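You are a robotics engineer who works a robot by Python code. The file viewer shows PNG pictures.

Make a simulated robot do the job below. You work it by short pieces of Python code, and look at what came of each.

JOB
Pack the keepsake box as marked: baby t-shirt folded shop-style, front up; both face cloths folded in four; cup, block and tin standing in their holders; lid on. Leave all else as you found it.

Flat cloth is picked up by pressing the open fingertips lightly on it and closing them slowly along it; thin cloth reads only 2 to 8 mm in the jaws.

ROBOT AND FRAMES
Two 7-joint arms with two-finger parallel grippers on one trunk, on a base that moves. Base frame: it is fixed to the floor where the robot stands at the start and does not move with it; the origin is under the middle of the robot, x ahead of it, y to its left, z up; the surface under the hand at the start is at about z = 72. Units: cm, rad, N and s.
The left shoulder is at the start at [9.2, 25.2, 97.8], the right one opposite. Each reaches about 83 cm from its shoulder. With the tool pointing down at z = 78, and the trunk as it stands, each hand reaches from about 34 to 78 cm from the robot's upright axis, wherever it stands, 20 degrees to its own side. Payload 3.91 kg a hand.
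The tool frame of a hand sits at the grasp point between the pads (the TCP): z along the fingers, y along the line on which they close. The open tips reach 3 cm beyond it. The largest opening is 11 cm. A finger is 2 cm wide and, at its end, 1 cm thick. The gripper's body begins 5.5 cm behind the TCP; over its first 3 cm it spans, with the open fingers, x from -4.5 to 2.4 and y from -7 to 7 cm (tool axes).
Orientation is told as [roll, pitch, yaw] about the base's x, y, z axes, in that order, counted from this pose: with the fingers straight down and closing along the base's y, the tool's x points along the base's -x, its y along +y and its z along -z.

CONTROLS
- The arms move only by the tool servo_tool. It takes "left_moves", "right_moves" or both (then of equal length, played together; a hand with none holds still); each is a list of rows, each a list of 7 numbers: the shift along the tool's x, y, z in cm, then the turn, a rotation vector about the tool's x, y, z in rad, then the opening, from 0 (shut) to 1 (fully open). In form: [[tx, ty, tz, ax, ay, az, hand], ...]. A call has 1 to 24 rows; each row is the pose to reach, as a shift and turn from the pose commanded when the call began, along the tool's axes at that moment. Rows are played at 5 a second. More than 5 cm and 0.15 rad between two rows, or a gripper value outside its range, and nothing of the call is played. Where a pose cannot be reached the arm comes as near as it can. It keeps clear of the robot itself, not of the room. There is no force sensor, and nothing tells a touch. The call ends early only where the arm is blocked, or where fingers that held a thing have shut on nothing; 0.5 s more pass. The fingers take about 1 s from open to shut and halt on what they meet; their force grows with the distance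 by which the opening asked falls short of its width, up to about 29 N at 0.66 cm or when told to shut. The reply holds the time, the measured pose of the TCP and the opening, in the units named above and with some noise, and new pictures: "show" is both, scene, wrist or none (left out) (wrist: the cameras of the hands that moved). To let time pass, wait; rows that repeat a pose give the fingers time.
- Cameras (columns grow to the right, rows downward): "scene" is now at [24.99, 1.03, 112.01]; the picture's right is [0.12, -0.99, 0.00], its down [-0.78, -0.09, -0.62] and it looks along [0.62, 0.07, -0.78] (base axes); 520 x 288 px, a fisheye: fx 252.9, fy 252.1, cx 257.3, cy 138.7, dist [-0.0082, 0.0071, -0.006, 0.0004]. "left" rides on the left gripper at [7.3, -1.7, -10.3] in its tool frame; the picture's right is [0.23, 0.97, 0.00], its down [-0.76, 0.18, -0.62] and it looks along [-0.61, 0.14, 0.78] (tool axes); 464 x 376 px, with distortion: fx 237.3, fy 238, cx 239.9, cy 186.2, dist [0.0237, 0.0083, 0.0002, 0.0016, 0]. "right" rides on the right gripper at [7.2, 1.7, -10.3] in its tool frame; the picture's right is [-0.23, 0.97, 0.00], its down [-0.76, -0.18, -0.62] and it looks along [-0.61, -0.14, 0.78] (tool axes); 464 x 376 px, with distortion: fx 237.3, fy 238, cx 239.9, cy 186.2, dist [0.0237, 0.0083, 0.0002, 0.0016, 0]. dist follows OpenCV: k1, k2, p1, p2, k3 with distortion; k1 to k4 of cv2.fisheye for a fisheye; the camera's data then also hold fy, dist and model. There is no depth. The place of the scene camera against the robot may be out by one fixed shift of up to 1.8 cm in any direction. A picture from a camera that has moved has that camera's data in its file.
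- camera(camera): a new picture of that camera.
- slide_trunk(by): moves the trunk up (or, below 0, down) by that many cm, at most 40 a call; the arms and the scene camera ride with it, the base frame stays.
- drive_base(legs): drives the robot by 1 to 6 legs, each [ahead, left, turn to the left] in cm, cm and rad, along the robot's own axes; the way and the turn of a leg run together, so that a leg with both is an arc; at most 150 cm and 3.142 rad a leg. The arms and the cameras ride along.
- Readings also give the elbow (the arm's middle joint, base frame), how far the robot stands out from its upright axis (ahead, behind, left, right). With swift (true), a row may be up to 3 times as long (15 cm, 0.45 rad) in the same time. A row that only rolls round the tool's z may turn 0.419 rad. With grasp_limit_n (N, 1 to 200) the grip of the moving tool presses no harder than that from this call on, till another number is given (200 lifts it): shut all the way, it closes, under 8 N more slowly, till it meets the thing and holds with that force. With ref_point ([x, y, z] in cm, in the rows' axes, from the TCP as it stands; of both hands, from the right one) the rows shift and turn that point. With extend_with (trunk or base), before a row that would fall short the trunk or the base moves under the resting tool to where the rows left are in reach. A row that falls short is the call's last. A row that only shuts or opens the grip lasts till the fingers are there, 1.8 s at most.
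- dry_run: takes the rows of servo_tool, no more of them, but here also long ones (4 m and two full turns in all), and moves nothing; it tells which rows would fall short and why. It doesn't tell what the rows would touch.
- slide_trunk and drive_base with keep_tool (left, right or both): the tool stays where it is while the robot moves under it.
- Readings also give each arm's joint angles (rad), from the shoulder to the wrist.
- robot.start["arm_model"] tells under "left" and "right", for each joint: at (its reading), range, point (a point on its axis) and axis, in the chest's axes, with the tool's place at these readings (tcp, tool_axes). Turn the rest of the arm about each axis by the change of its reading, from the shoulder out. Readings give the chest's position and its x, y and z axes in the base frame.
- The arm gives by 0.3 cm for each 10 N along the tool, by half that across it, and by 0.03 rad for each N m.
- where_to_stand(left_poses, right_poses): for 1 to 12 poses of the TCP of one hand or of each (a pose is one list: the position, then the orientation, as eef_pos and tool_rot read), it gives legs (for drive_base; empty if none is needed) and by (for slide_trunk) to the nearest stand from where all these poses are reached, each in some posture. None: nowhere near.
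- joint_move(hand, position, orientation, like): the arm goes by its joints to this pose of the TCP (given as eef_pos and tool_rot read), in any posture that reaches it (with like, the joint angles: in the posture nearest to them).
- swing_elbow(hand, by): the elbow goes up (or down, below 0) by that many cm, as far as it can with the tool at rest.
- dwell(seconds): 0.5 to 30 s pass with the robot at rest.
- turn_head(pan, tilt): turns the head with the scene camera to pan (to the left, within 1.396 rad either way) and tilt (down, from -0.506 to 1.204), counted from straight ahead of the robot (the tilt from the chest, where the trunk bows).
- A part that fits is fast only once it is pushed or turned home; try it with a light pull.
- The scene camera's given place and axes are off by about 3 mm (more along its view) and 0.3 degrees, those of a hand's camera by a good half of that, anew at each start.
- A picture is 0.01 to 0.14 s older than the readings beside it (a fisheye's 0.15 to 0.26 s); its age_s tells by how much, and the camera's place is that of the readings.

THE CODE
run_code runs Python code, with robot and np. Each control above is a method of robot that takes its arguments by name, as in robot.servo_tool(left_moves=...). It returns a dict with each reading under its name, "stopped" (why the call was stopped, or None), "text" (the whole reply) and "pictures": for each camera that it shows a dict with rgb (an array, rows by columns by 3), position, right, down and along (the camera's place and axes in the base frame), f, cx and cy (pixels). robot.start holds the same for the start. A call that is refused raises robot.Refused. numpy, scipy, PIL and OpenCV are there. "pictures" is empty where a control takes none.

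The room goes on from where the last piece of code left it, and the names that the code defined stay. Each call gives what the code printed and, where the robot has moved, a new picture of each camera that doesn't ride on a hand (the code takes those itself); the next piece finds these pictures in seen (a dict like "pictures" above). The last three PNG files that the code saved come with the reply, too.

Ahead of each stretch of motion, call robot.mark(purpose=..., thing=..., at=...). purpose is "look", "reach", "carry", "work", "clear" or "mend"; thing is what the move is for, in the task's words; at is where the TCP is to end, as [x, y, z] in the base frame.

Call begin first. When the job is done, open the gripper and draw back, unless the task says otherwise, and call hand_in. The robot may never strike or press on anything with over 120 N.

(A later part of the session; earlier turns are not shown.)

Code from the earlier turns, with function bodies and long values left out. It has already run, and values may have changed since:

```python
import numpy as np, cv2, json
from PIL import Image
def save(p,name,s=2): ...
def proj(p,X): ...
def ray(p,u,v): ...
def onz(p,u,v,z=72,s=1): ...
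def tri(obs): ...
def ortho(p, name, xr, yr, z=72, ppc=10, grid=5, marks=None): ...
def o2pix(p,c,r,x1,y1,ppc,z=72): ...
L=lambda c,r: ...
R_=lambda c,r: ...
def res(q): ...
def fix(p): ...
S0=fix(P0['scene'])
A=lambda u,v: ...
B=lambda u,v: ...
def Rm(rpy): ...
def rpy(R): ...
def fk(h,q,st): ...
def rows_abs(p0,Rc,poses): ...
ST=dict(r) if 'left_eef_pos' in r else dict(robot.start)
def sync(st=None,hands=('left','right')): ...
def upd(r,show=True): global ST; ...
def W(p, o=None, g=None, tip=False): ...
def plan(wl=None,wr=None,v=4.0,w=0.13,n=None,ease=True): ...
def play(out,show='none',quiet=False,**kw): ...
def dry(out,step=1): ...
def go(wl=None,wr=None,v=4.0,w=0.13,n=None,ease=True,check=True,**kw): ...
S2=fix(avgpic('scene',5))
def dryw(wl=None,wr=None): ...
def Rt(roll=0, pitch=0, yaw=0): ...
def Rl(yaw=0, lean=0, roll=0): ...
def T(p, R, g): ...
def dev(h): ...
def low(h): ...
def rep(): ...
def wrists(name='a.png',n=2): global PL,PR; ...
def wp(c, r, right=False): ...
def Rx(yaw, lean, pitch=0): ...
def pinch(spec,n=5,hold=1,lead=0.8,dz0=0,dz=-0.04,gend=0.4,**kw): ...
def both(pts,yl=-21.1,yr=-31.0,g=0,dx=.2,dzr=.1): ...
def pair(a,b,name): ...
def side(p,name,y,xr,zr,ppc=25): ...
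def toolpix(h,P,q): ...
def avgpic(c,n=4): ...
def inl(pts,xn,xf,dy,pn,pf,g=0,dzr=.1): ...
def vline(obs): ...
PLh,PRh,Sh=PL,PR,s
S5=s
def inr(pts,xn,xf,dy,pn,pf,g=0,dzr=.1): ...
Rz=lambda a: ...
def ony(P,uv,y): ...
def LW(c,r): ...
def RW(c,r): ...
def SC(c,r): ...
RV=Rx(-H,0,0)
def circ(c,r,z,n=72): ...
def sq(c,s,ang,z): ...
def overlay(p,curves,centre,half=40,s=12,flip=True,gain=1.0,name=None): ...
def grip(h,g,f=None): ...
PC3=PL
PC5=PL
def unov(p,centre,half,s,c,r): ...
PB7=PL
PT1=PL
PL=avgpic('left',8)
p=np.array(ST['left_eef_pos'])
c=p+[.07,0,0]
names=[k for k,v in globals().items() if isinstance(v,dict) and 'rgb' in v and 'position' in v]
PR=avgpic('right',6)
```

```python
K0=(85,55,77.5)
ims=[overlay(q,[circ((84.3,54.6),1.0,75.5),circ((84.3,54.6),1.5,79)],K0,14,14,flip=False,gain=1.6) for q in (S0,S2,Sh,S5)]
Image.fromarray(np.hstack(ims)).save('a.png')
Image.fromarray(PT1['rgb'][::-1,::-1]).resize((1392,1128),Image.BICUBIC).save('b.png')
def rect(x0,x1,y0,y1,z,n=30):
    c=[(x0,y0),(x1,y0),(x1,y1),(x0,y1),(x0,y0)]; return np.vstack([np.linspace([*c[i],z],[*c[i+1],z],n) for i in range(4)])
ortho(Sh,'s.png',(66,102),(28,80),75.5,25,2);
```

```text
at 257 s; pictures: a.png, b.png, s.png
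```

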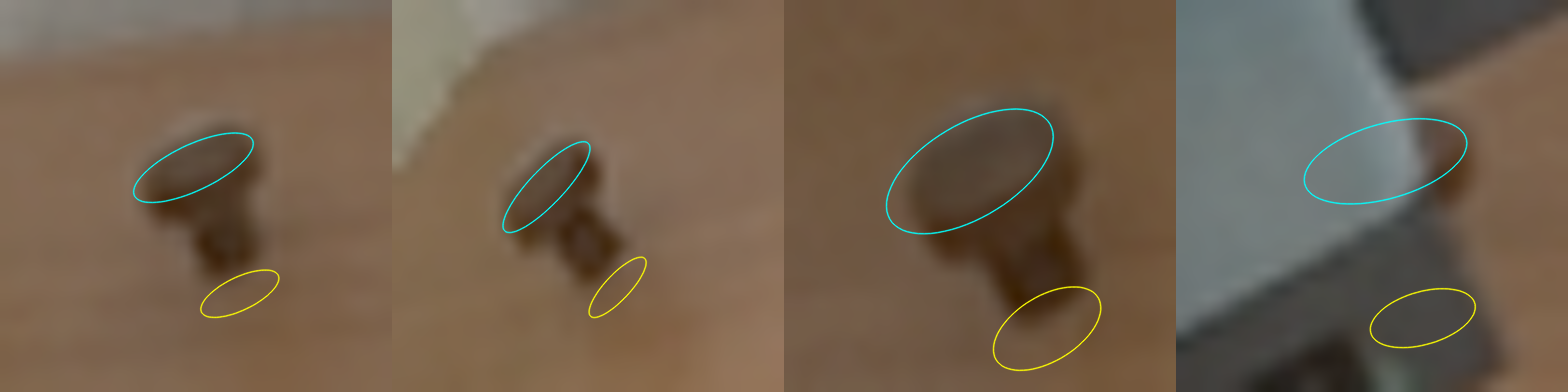

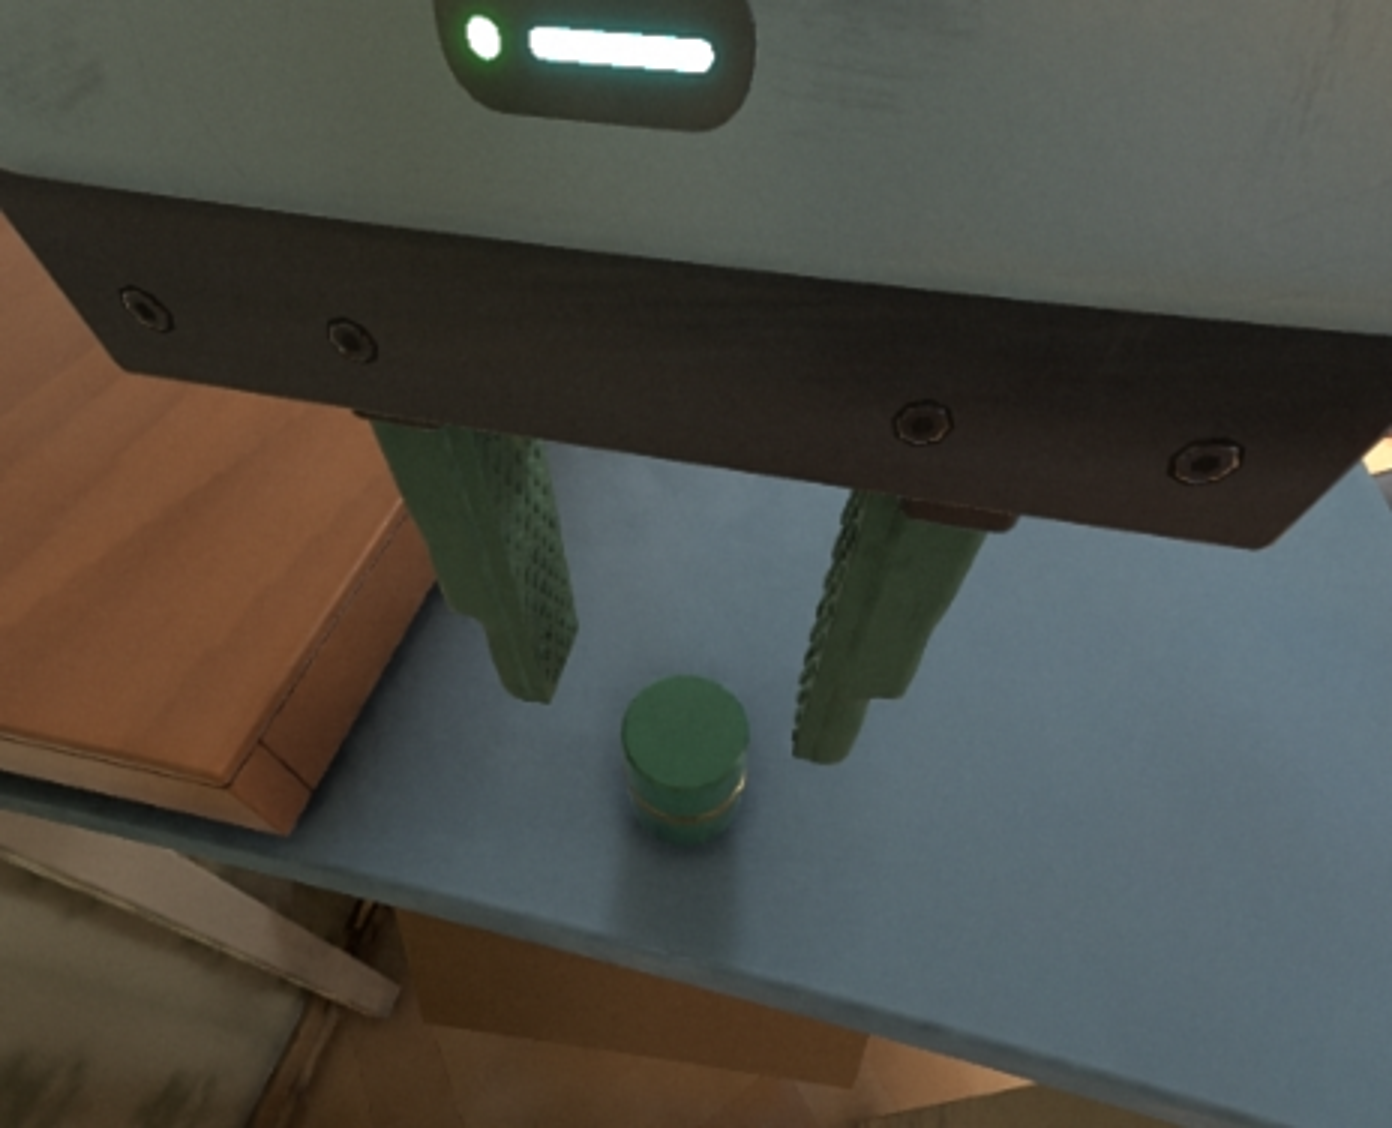

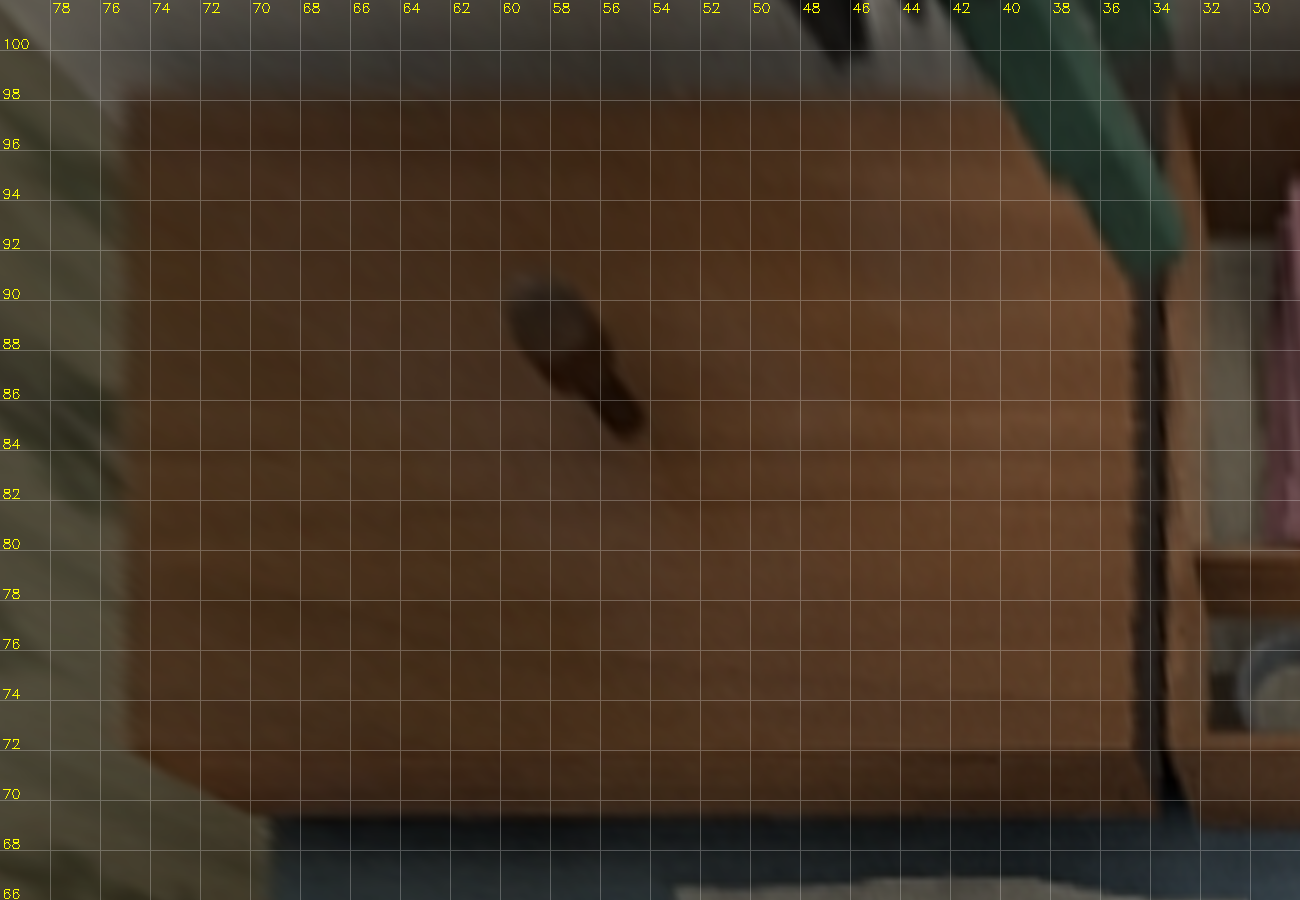

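```python
def F3(p,c,r): return (p,463-((c+.5)/3-.5),375-((r+.5)/3-.5),1)
for nm,(c,r) in dict(top=(228,778),bot=(290,833)).items():
    for z in ((75.5,76,76.3) if nm=='top' else (71.8,72.4,72.8)):
        print(nm,z,onz(PT1,*F3(PT1,c,r)[1:3],z).round(2))
RK=Rl(0,-.4)
dryw([W([75.68,17,83],RV,3.8),W([80,36,88],Rl(-.8,-.2),4.5),W([82,54.4,85],RK,5),W([83.6,54.4,80],RK,5),W([83,54.4,87.6],RK,3),W([83,13.4,87.6],RK,3),W([83.6,13.4,83.5],RK,3)],None)
```

```text
top 75.5 [71.3  74.24 75.5 ]
top 76 [70.95 74.37 76.  ]
top 76.3 [70.73 74.45 76.3 ]
bot 71.8 [71.52 74.24 71.8 ]
bot 72.4 [71.17 74.37 72.4 ]
bot 72.8 [70.94 74.45 72.8 ]
every row is in reach
at 257 s; pictures: scene
```

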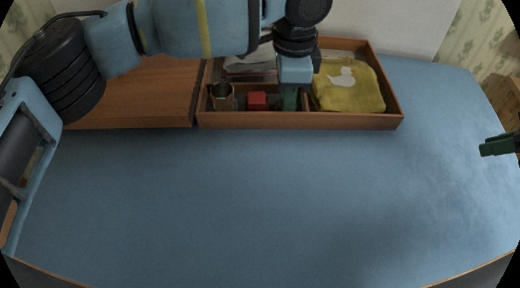

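```python
robot.mark(purpose="clear",thing="tin",at=[75.7,17,83])
grip('left',3.8)
go([W([75.68,17.05,80],RV,3.8),W([75.9,17.8,83.5],RV,4.0)],None,v=[1.5,2],quiet=True)
PL=avgpic('left',6); PT5=PL
robot.mark(purpose="reach",thing="lid",at=[83.6,54.4,80])
go([W([79,34,88],Rl(-.85,-.2),4.6),W([81.3,52.5,86.5],Rl(-.1,-.38),5),W([82.1,54.3,84],RK,5)],None,v=[4,4,2])
PL=avgpic('left',6); PK1=PL
Image.fromarray(PT5['rgb'][::-1,::-1]).resize((1392,1128),Image.BICUBIC).save('a.png')
Image.fromarray(PL['rgb'][::-1,::-1]).resize((1392,1128),Image.BICUBIC).save('b.png')
SL0=avgpic('scene',10); save(SL0,'s.png',3); PR0=avgpic('right',8)
```

```text
grip 3.82 None
5 rows: every row is in reach
15 rows: every row is in reach
t 262.7 stopped None
  left [82.05, 54.44, 83.98] [-0.003, -0.4, 0.0] w 4.99 q [2.203, 0.948, -1.449, 1.698, 1.309, -1.389, 0.761] el [50.3, 73.2, 98.11]
  right [57.94, -15.94, 86.98] [-0.003, -0.454, 0.403] w 2.03 q [2.609, 1.758, -1.681, 2.423, -1.534, 1.374, -2.859] el [25.39, -35.79, 96.39]
  ["left joints allow a turn about the tool's z of: [3.665, -2.269]", 'robot x, y, heading: [18.95, 22.74, 0.002]', 'chest position: [26.79, 22.69, 99.15]']
at 263 s; pictures: scene, a.png, b.png, s.png
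```

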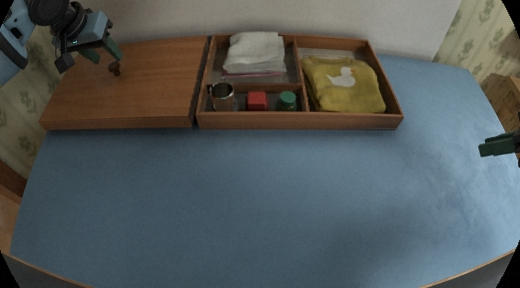

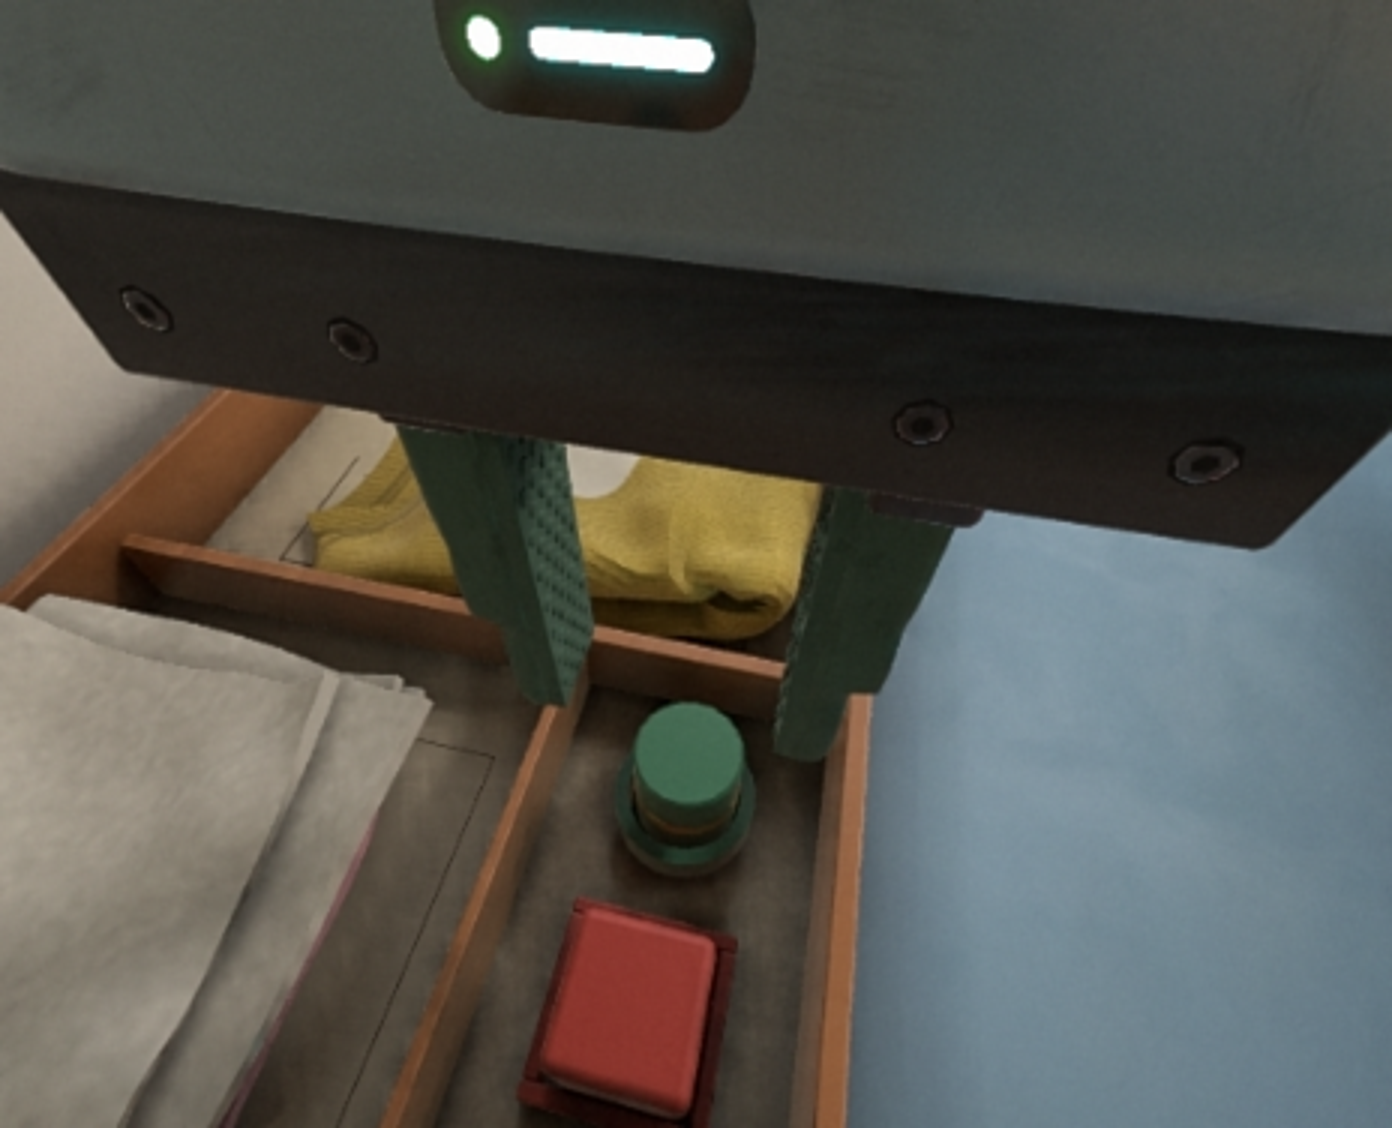

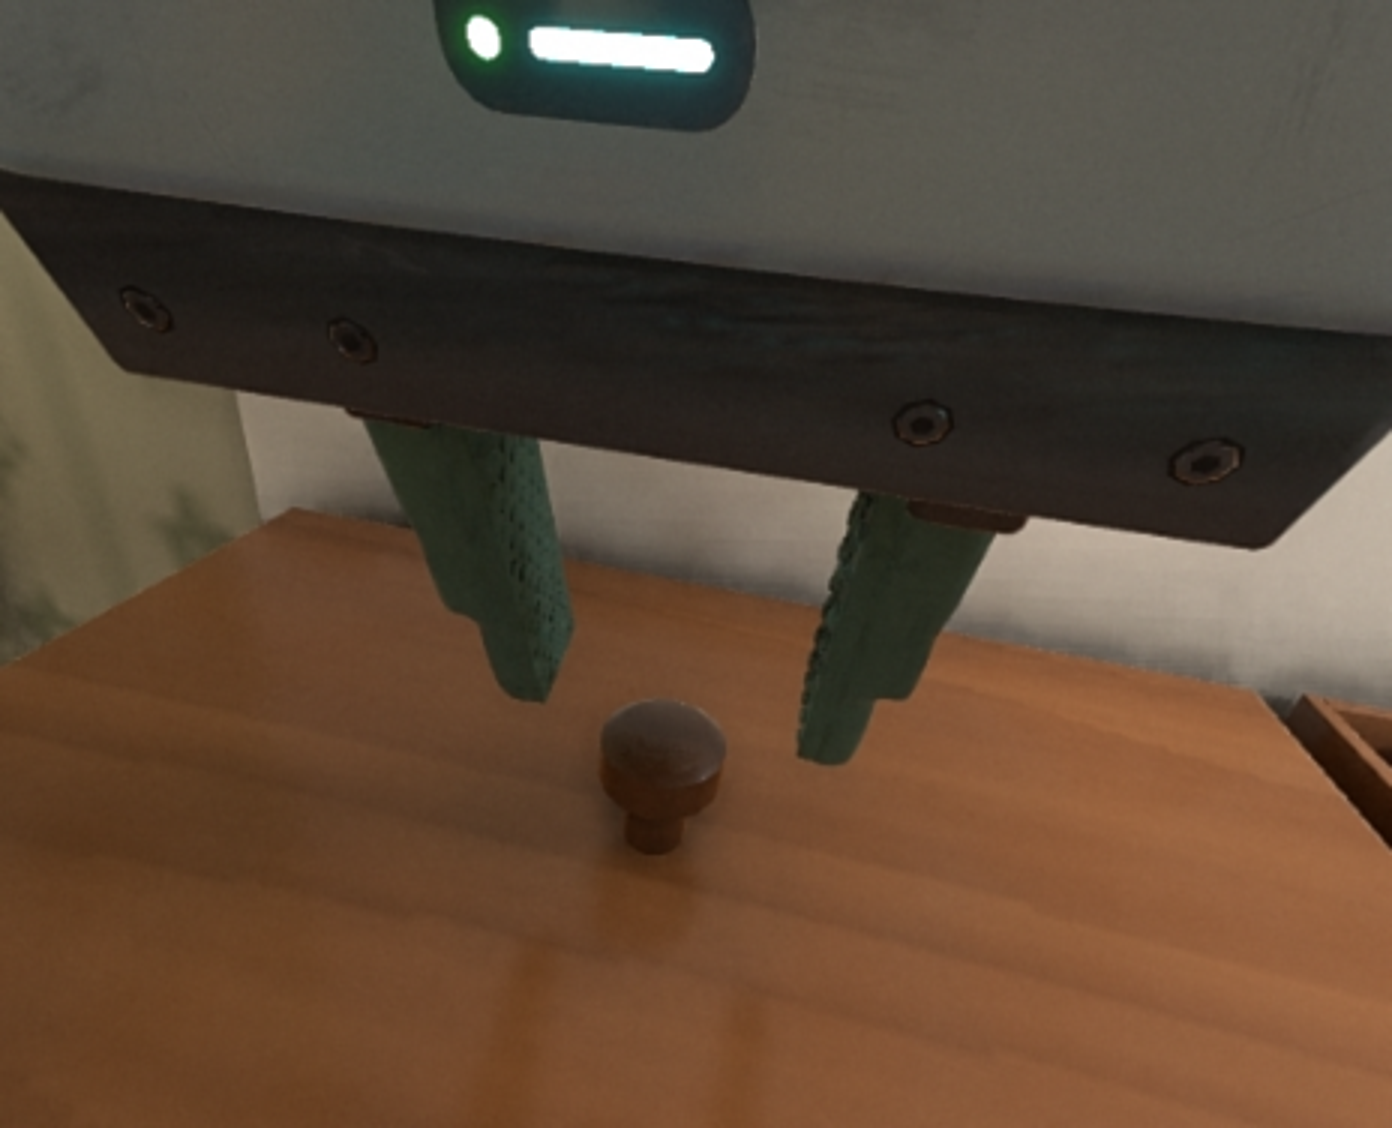

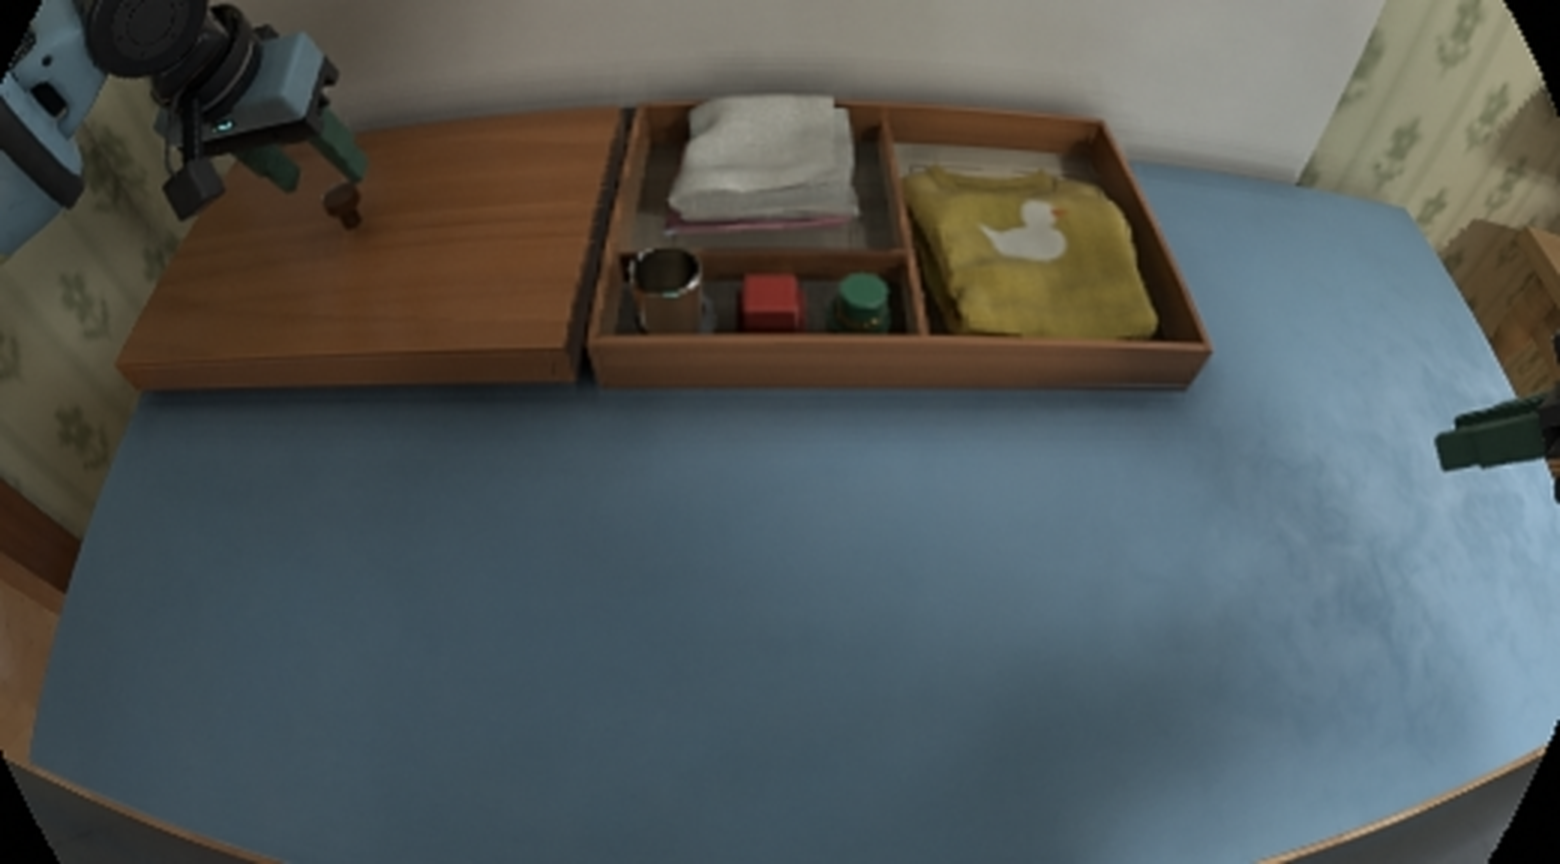

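```python
def crop(p,c0,r0,w,h,s,gain=1.2):
    im=p['rgb'][::-1,::-1][r0:r0+h,c0:c0+w]; im=(255*(im/255.)**(1/gain)).astype(np.uint8)
    return cv2.resize(np.ascontiguousarray(im),None,fx=s,fy=s,interpolation=cv2.INTER_CUBIC)
Image.fromarray(np.hstack([crop(PT5,0,180,180,196,4),crop(PB7,0,140,180,196,4)])).save('a.png')
print('top corner',tri([F3(PT5,335,672),F3(PB7,408,514)]))
for z in (75,75.5,76): print('bottom corners',z,onz(PT5,*F3(PT5,434,702)[1:3],z).round(2),onz(PT5,*F3(PT5,402,677)[1:3],z).round(2))
print('fold top',tri([F3(PT5,5,603),F3(PB7,108,461)]))
print('fold low',tri([F3(PT5,45,596),F3(PB7,155,466)]))
print('near left',tri([F3(PC5,375,722),F3(PB7,205,975)]))
ortho(PT5,'b.png',(78,99),(10,33),76,40,2);
```

```text
top corner (array([85.12, 17.68, 77.4 ]), [0.03, 0.03])
bottom corners 75 [83.39 16.87 75.  ] [84.68 16.31 75.  ]
bottom corners 75.5 [83.15 17.08 75.5 ] [84.41 16.54 75.5 ]
bottom corners 76 [82.92 17.3  76.  ] [84.14 16.77 76.  ]
fold top (array([95.36, 17.6 , 77.23]), [0.1, 0.1])
fold low (array([94.76, 16.96, 76.76]), [0.11, 0.11])
near left (array([83.74, 29.66, 76.27]), [0.06, 0.06])
at 263 s; pictures: a.png, b.png
```

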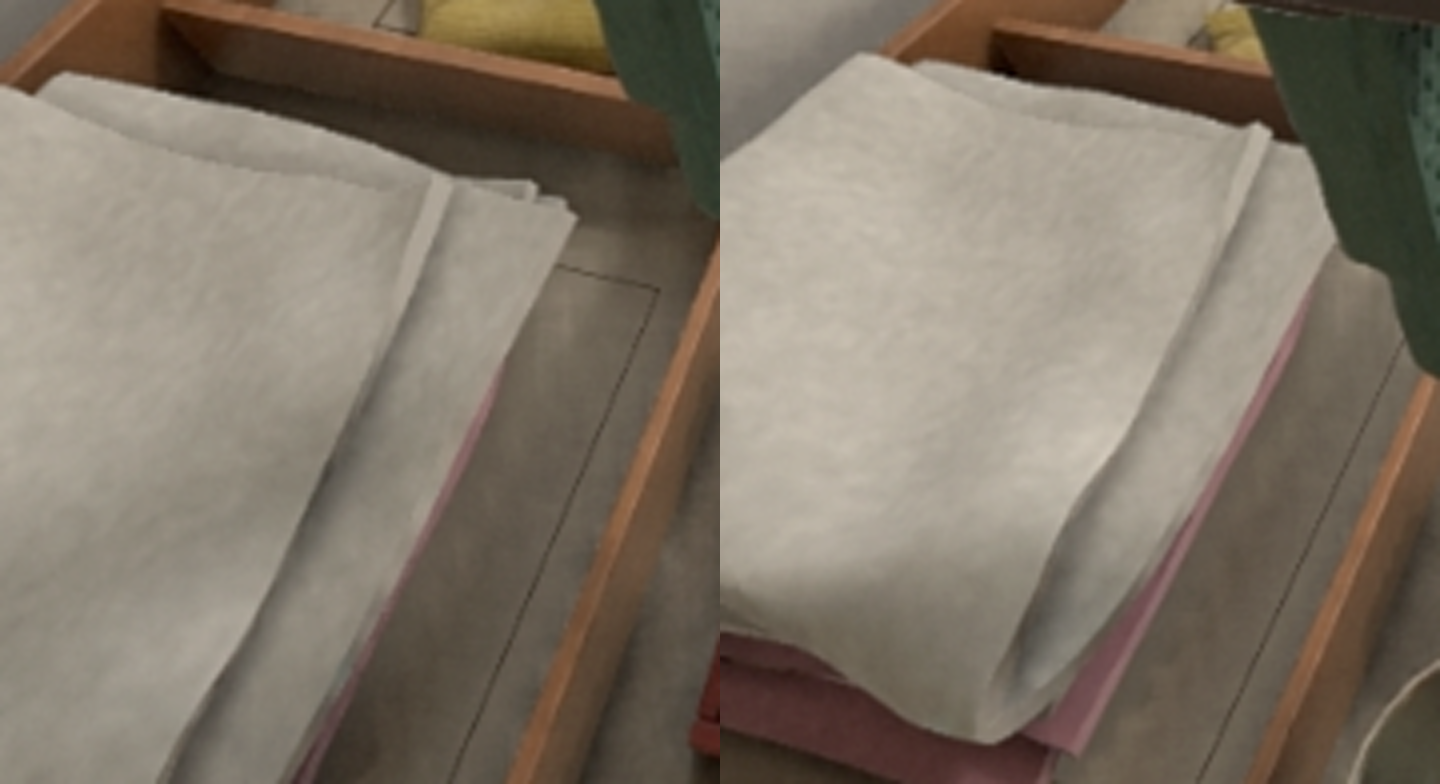

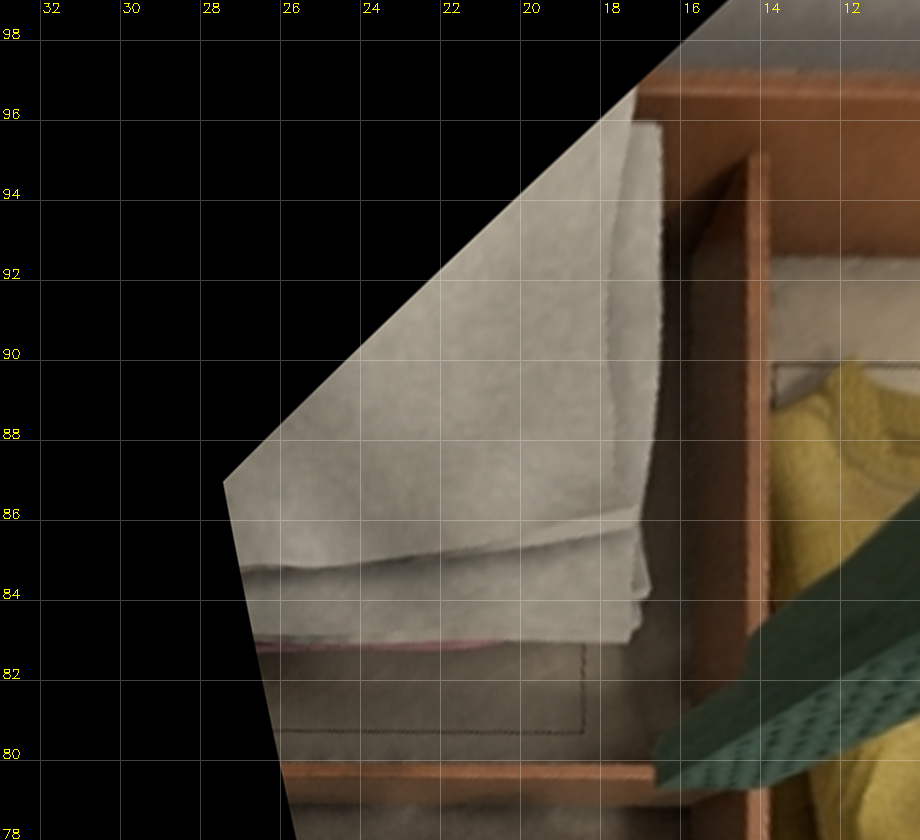

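```python
def S3x(p,c,r): return (p,c,r,3)
print('lid NR',tri([F3(PC3,852,1102),F3(PC5,838,1115),S3x(SL0,569,348)]))
print('lid NL',tri([F3(PT1,228,780),S3x(SL0,117,366)]))
print('lid FR',tri([F3(PK1,1253,690),S3x(SL0,619,108)]))
print('box NL',tri([F3(PC3,863,998),F3(PC5,850,1020),S3x(SL0,588,343)]))
print('box FL',tri([F3(PK1,1305,695),S3x(SL0,637,104)]))
for z in (75.6,76,76.4):
    print(z,'lidNR',onz(PC3,*F3(PC3,852,1102)[1:3],z).round(2),'lidNL',onz(PT1,*F3(PT1,228,780)[1:3],z).round(2),'lidFR',onz(PK1,*F3(PK1,1253,690)[1:3],z).round(2),'lidFL',onz(PK1,*F3(PK1,295,508)[1:3],z).round(2))
    print('   boxNL',onz(PC3,*F3(PC3,863,998)[1:3],z).round(2),'boxFL',onz(PK1,*F3(PK1,1305,695)[1:3],z).round(2),'stem front',onz(PK1,*F3(PK1,652,855)[1:3],z).round(2))
overlay(PK1,[circ((84.1,54.5),.72,76.0),circ((84.1,54.5),1.45,77.85),circ((84.1,54.5),1.45,78.85)],(84.1,54.5,77.7),40,12,gain=1.5,name='a.png')
ortho(SL0,'s.png',(66,102),(-12,80),76.2,17,2);
ortho(PK1,'b.png',(74,102),(28,80),76.0,28,2);
```

```text
lid NR (array([71.28, 34.76, 75.89]), [0.3, 0.3, 0.6])
lid NL (array([71.56, 74.24, 75.5 ]), [0.23, 0.23])
lid FR (array([97.07, 34.7 , 75.86]), [0.17, 0.17])
box NL (array([71.23, 33.31, 76.4 ]), [0.21, 0.24, 0.44])
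box FL (array([97.04, 33.15, 76.13]), [0.22, 0.22])
75.6 lidNR [71.12 35.02 75.6 ] lidNL [71.21 74.31 75.6 ] lidFR [97.18 34.55 75.6 ] lidFL [97.37 74.51 75.6 ]
   boxNL [71.02 33.36 75.6 ] boxFL [97.53 32.68 75.6 ] stem front [83.57 54.51 75.6 ]
76 lidNR [71.2  35.05 76.  ] lidNL [70.92 74.41 76.  ] lidFR [96.5  35.04 76.  ] lidFL [96.68 73.94 76.  ]
   boxNL [71.1  33.43 76.  ] boxFL [96.84 33.22 76.  ] stem front [83.25 54.47 76.  ]
76.4 lidNR [71.27 35.09 76.4 ] lidNL [70.63 74.51 76.4 ] lidFR [95.82 35.52 76.4 ] lidFL [95.99 73.36 76.4 ]
   boxNL [71.17 33.5  76.4 ] boxFL [96.15 33.75 76.4 ] stem front [82.93 54.43 76.4 ]
at 263 s; pictures: a.png, s.png, b.png
```

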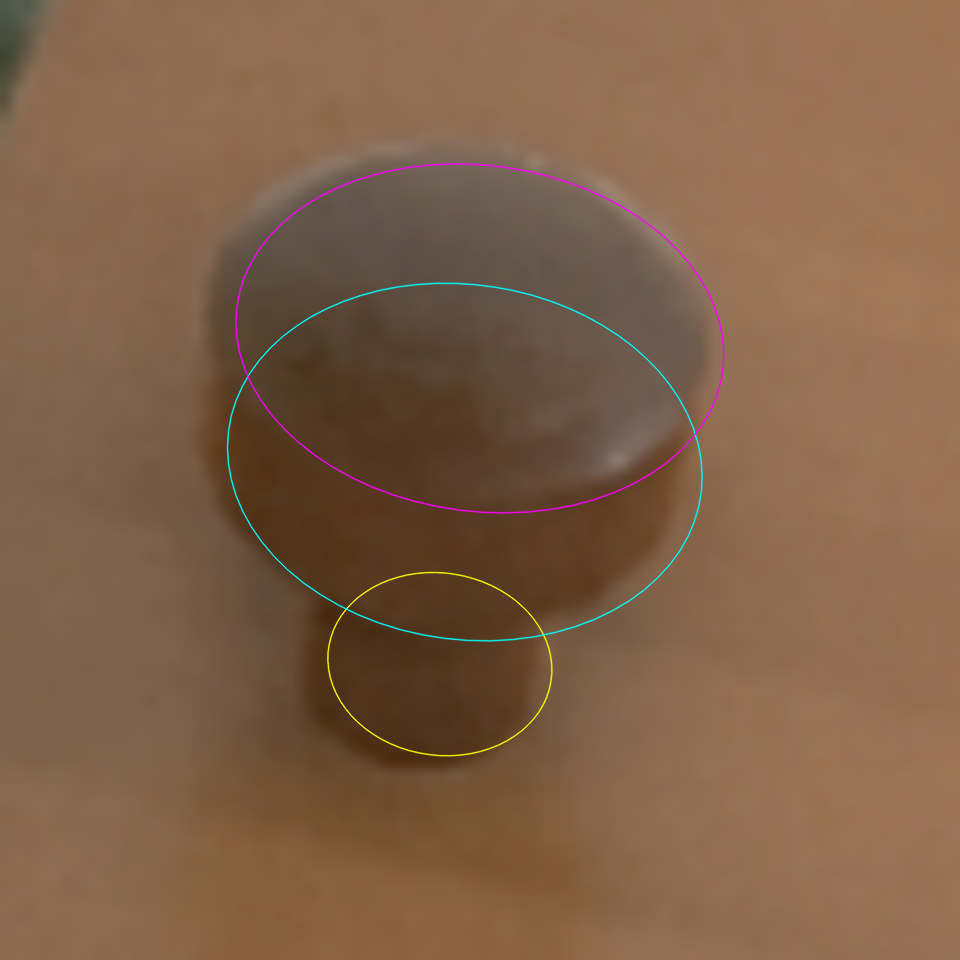

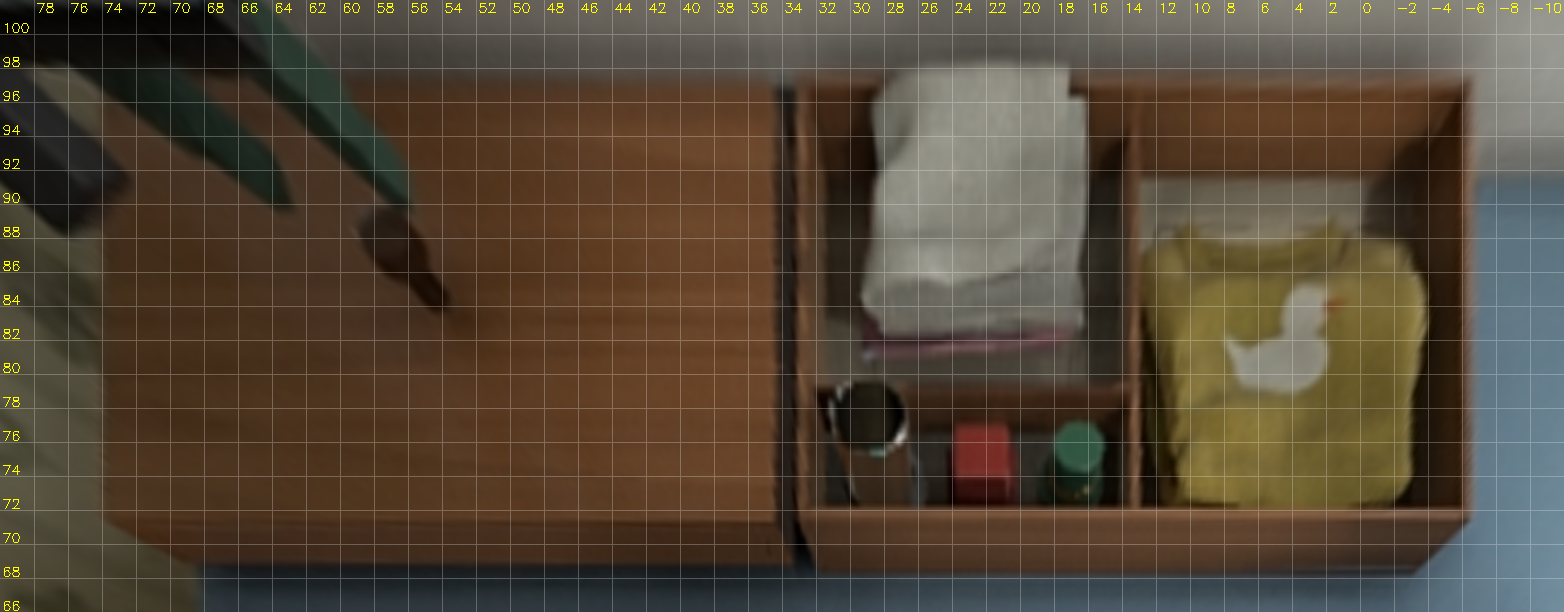

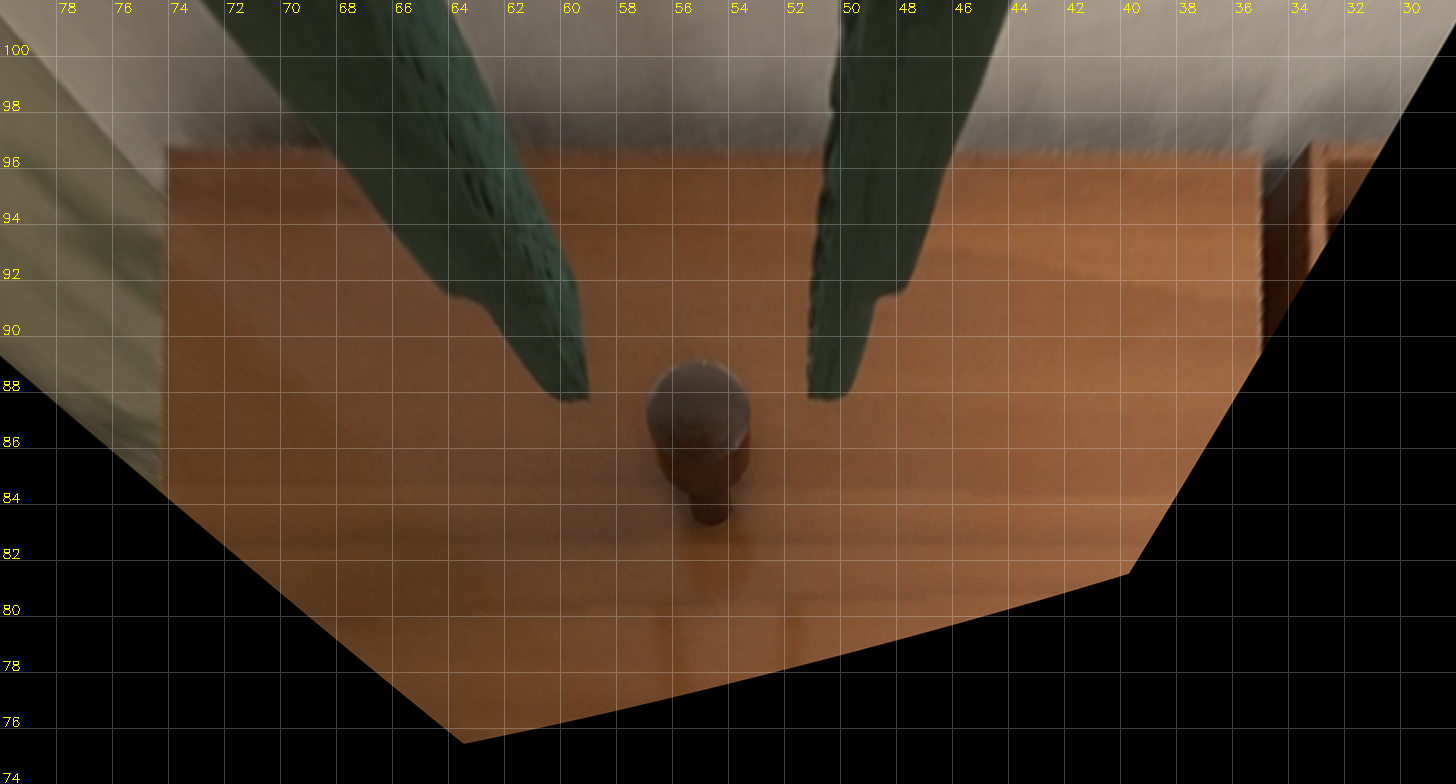

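```python
go([W([83.1,54.5,81.2],RK,4.8),W([83.68,54.52,79.48],RK,4.5)],None,v=[1.6,1.0],quiet=True)
grip('left',0,200)
rep(); pK=np.array(ST['left_eef_pos']); print(pK,ST['left_tool_rot'])
PK2=avgpic('left',6)
robot.mark(purpose="carry",thing="lid",at=[83.7,13.6,83.3])
go([W([83.66,54.52,81],RK,0),W([83.2,54.52,87.4],RK,0)],None,v=[.7,1.6])
rep(); print(ST['left_eef_pos'],ST['left_tool_rot'])
PK3=avgpic('left',6); SL1=avgpic('scene',8); save(SL1,'s.png',3)
Image.fromarray(np.hstack([PK2['rgb'][::-1,::-1],PK3['rgb'][::-1,::-1]])).resize((1624,658),Image.LANCZOS).save('a.png')
PR=avgpic('right',6); Image.fromarray(PR['rgb'][::-1,::-1]).resize((1392,1128),Image.BICUBIC).save('b.png')
```

```text
5 rows: every row is in reach
grip 2.96 None
left dev [-0.05  0.12  0.06] low tip [84.79 54.64 76.38] w 2.96
right dev [-0.07  0.06 -0.02] low tip [ 59.14 -15.43  83.84] w 2.03
[83.63 54.64 79.54] [-0.002, -0.398, 0.005]
8 rows: every row is in reach
t 267.2 stopped None
  left [83.16, 54.55, 87.47] [-0.003, -0.401, 0.003] w 2.96 q [2.271, 0.915, -1.443, 1.632, 1.353, -1.436, 0.724] el [51.09, 72.41, 99.69]
  right [57.97, -15.9, 86.96] [-0.002, -0.452, 0.403] w 2.03 q [2.608, 1.758, -1.682, 2.423, -1.536, 1.372, -2.859] el [25.4, -35.69, 96.39]
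  ["left joints allow a turn about the tool's z of: [3.665, -2.269]", 'robot x, y, heading: [18.95, 22.74, 0.002]', 'chest position: [26.79, 22.71, 99.18]']
left dev [-0.04  0.03  0.07] low tip [84.33 54.54 84.31] w 2.96
right dev [-0.03  0.1  -0.04] low tip [ 59.18 -15.39  83.82] w 2.03
[83.16, 54.55, 87.47] [-0.003, -0.401, 0.003]
at 267 s; pictures: scene, s.png, a.png, b.png
```

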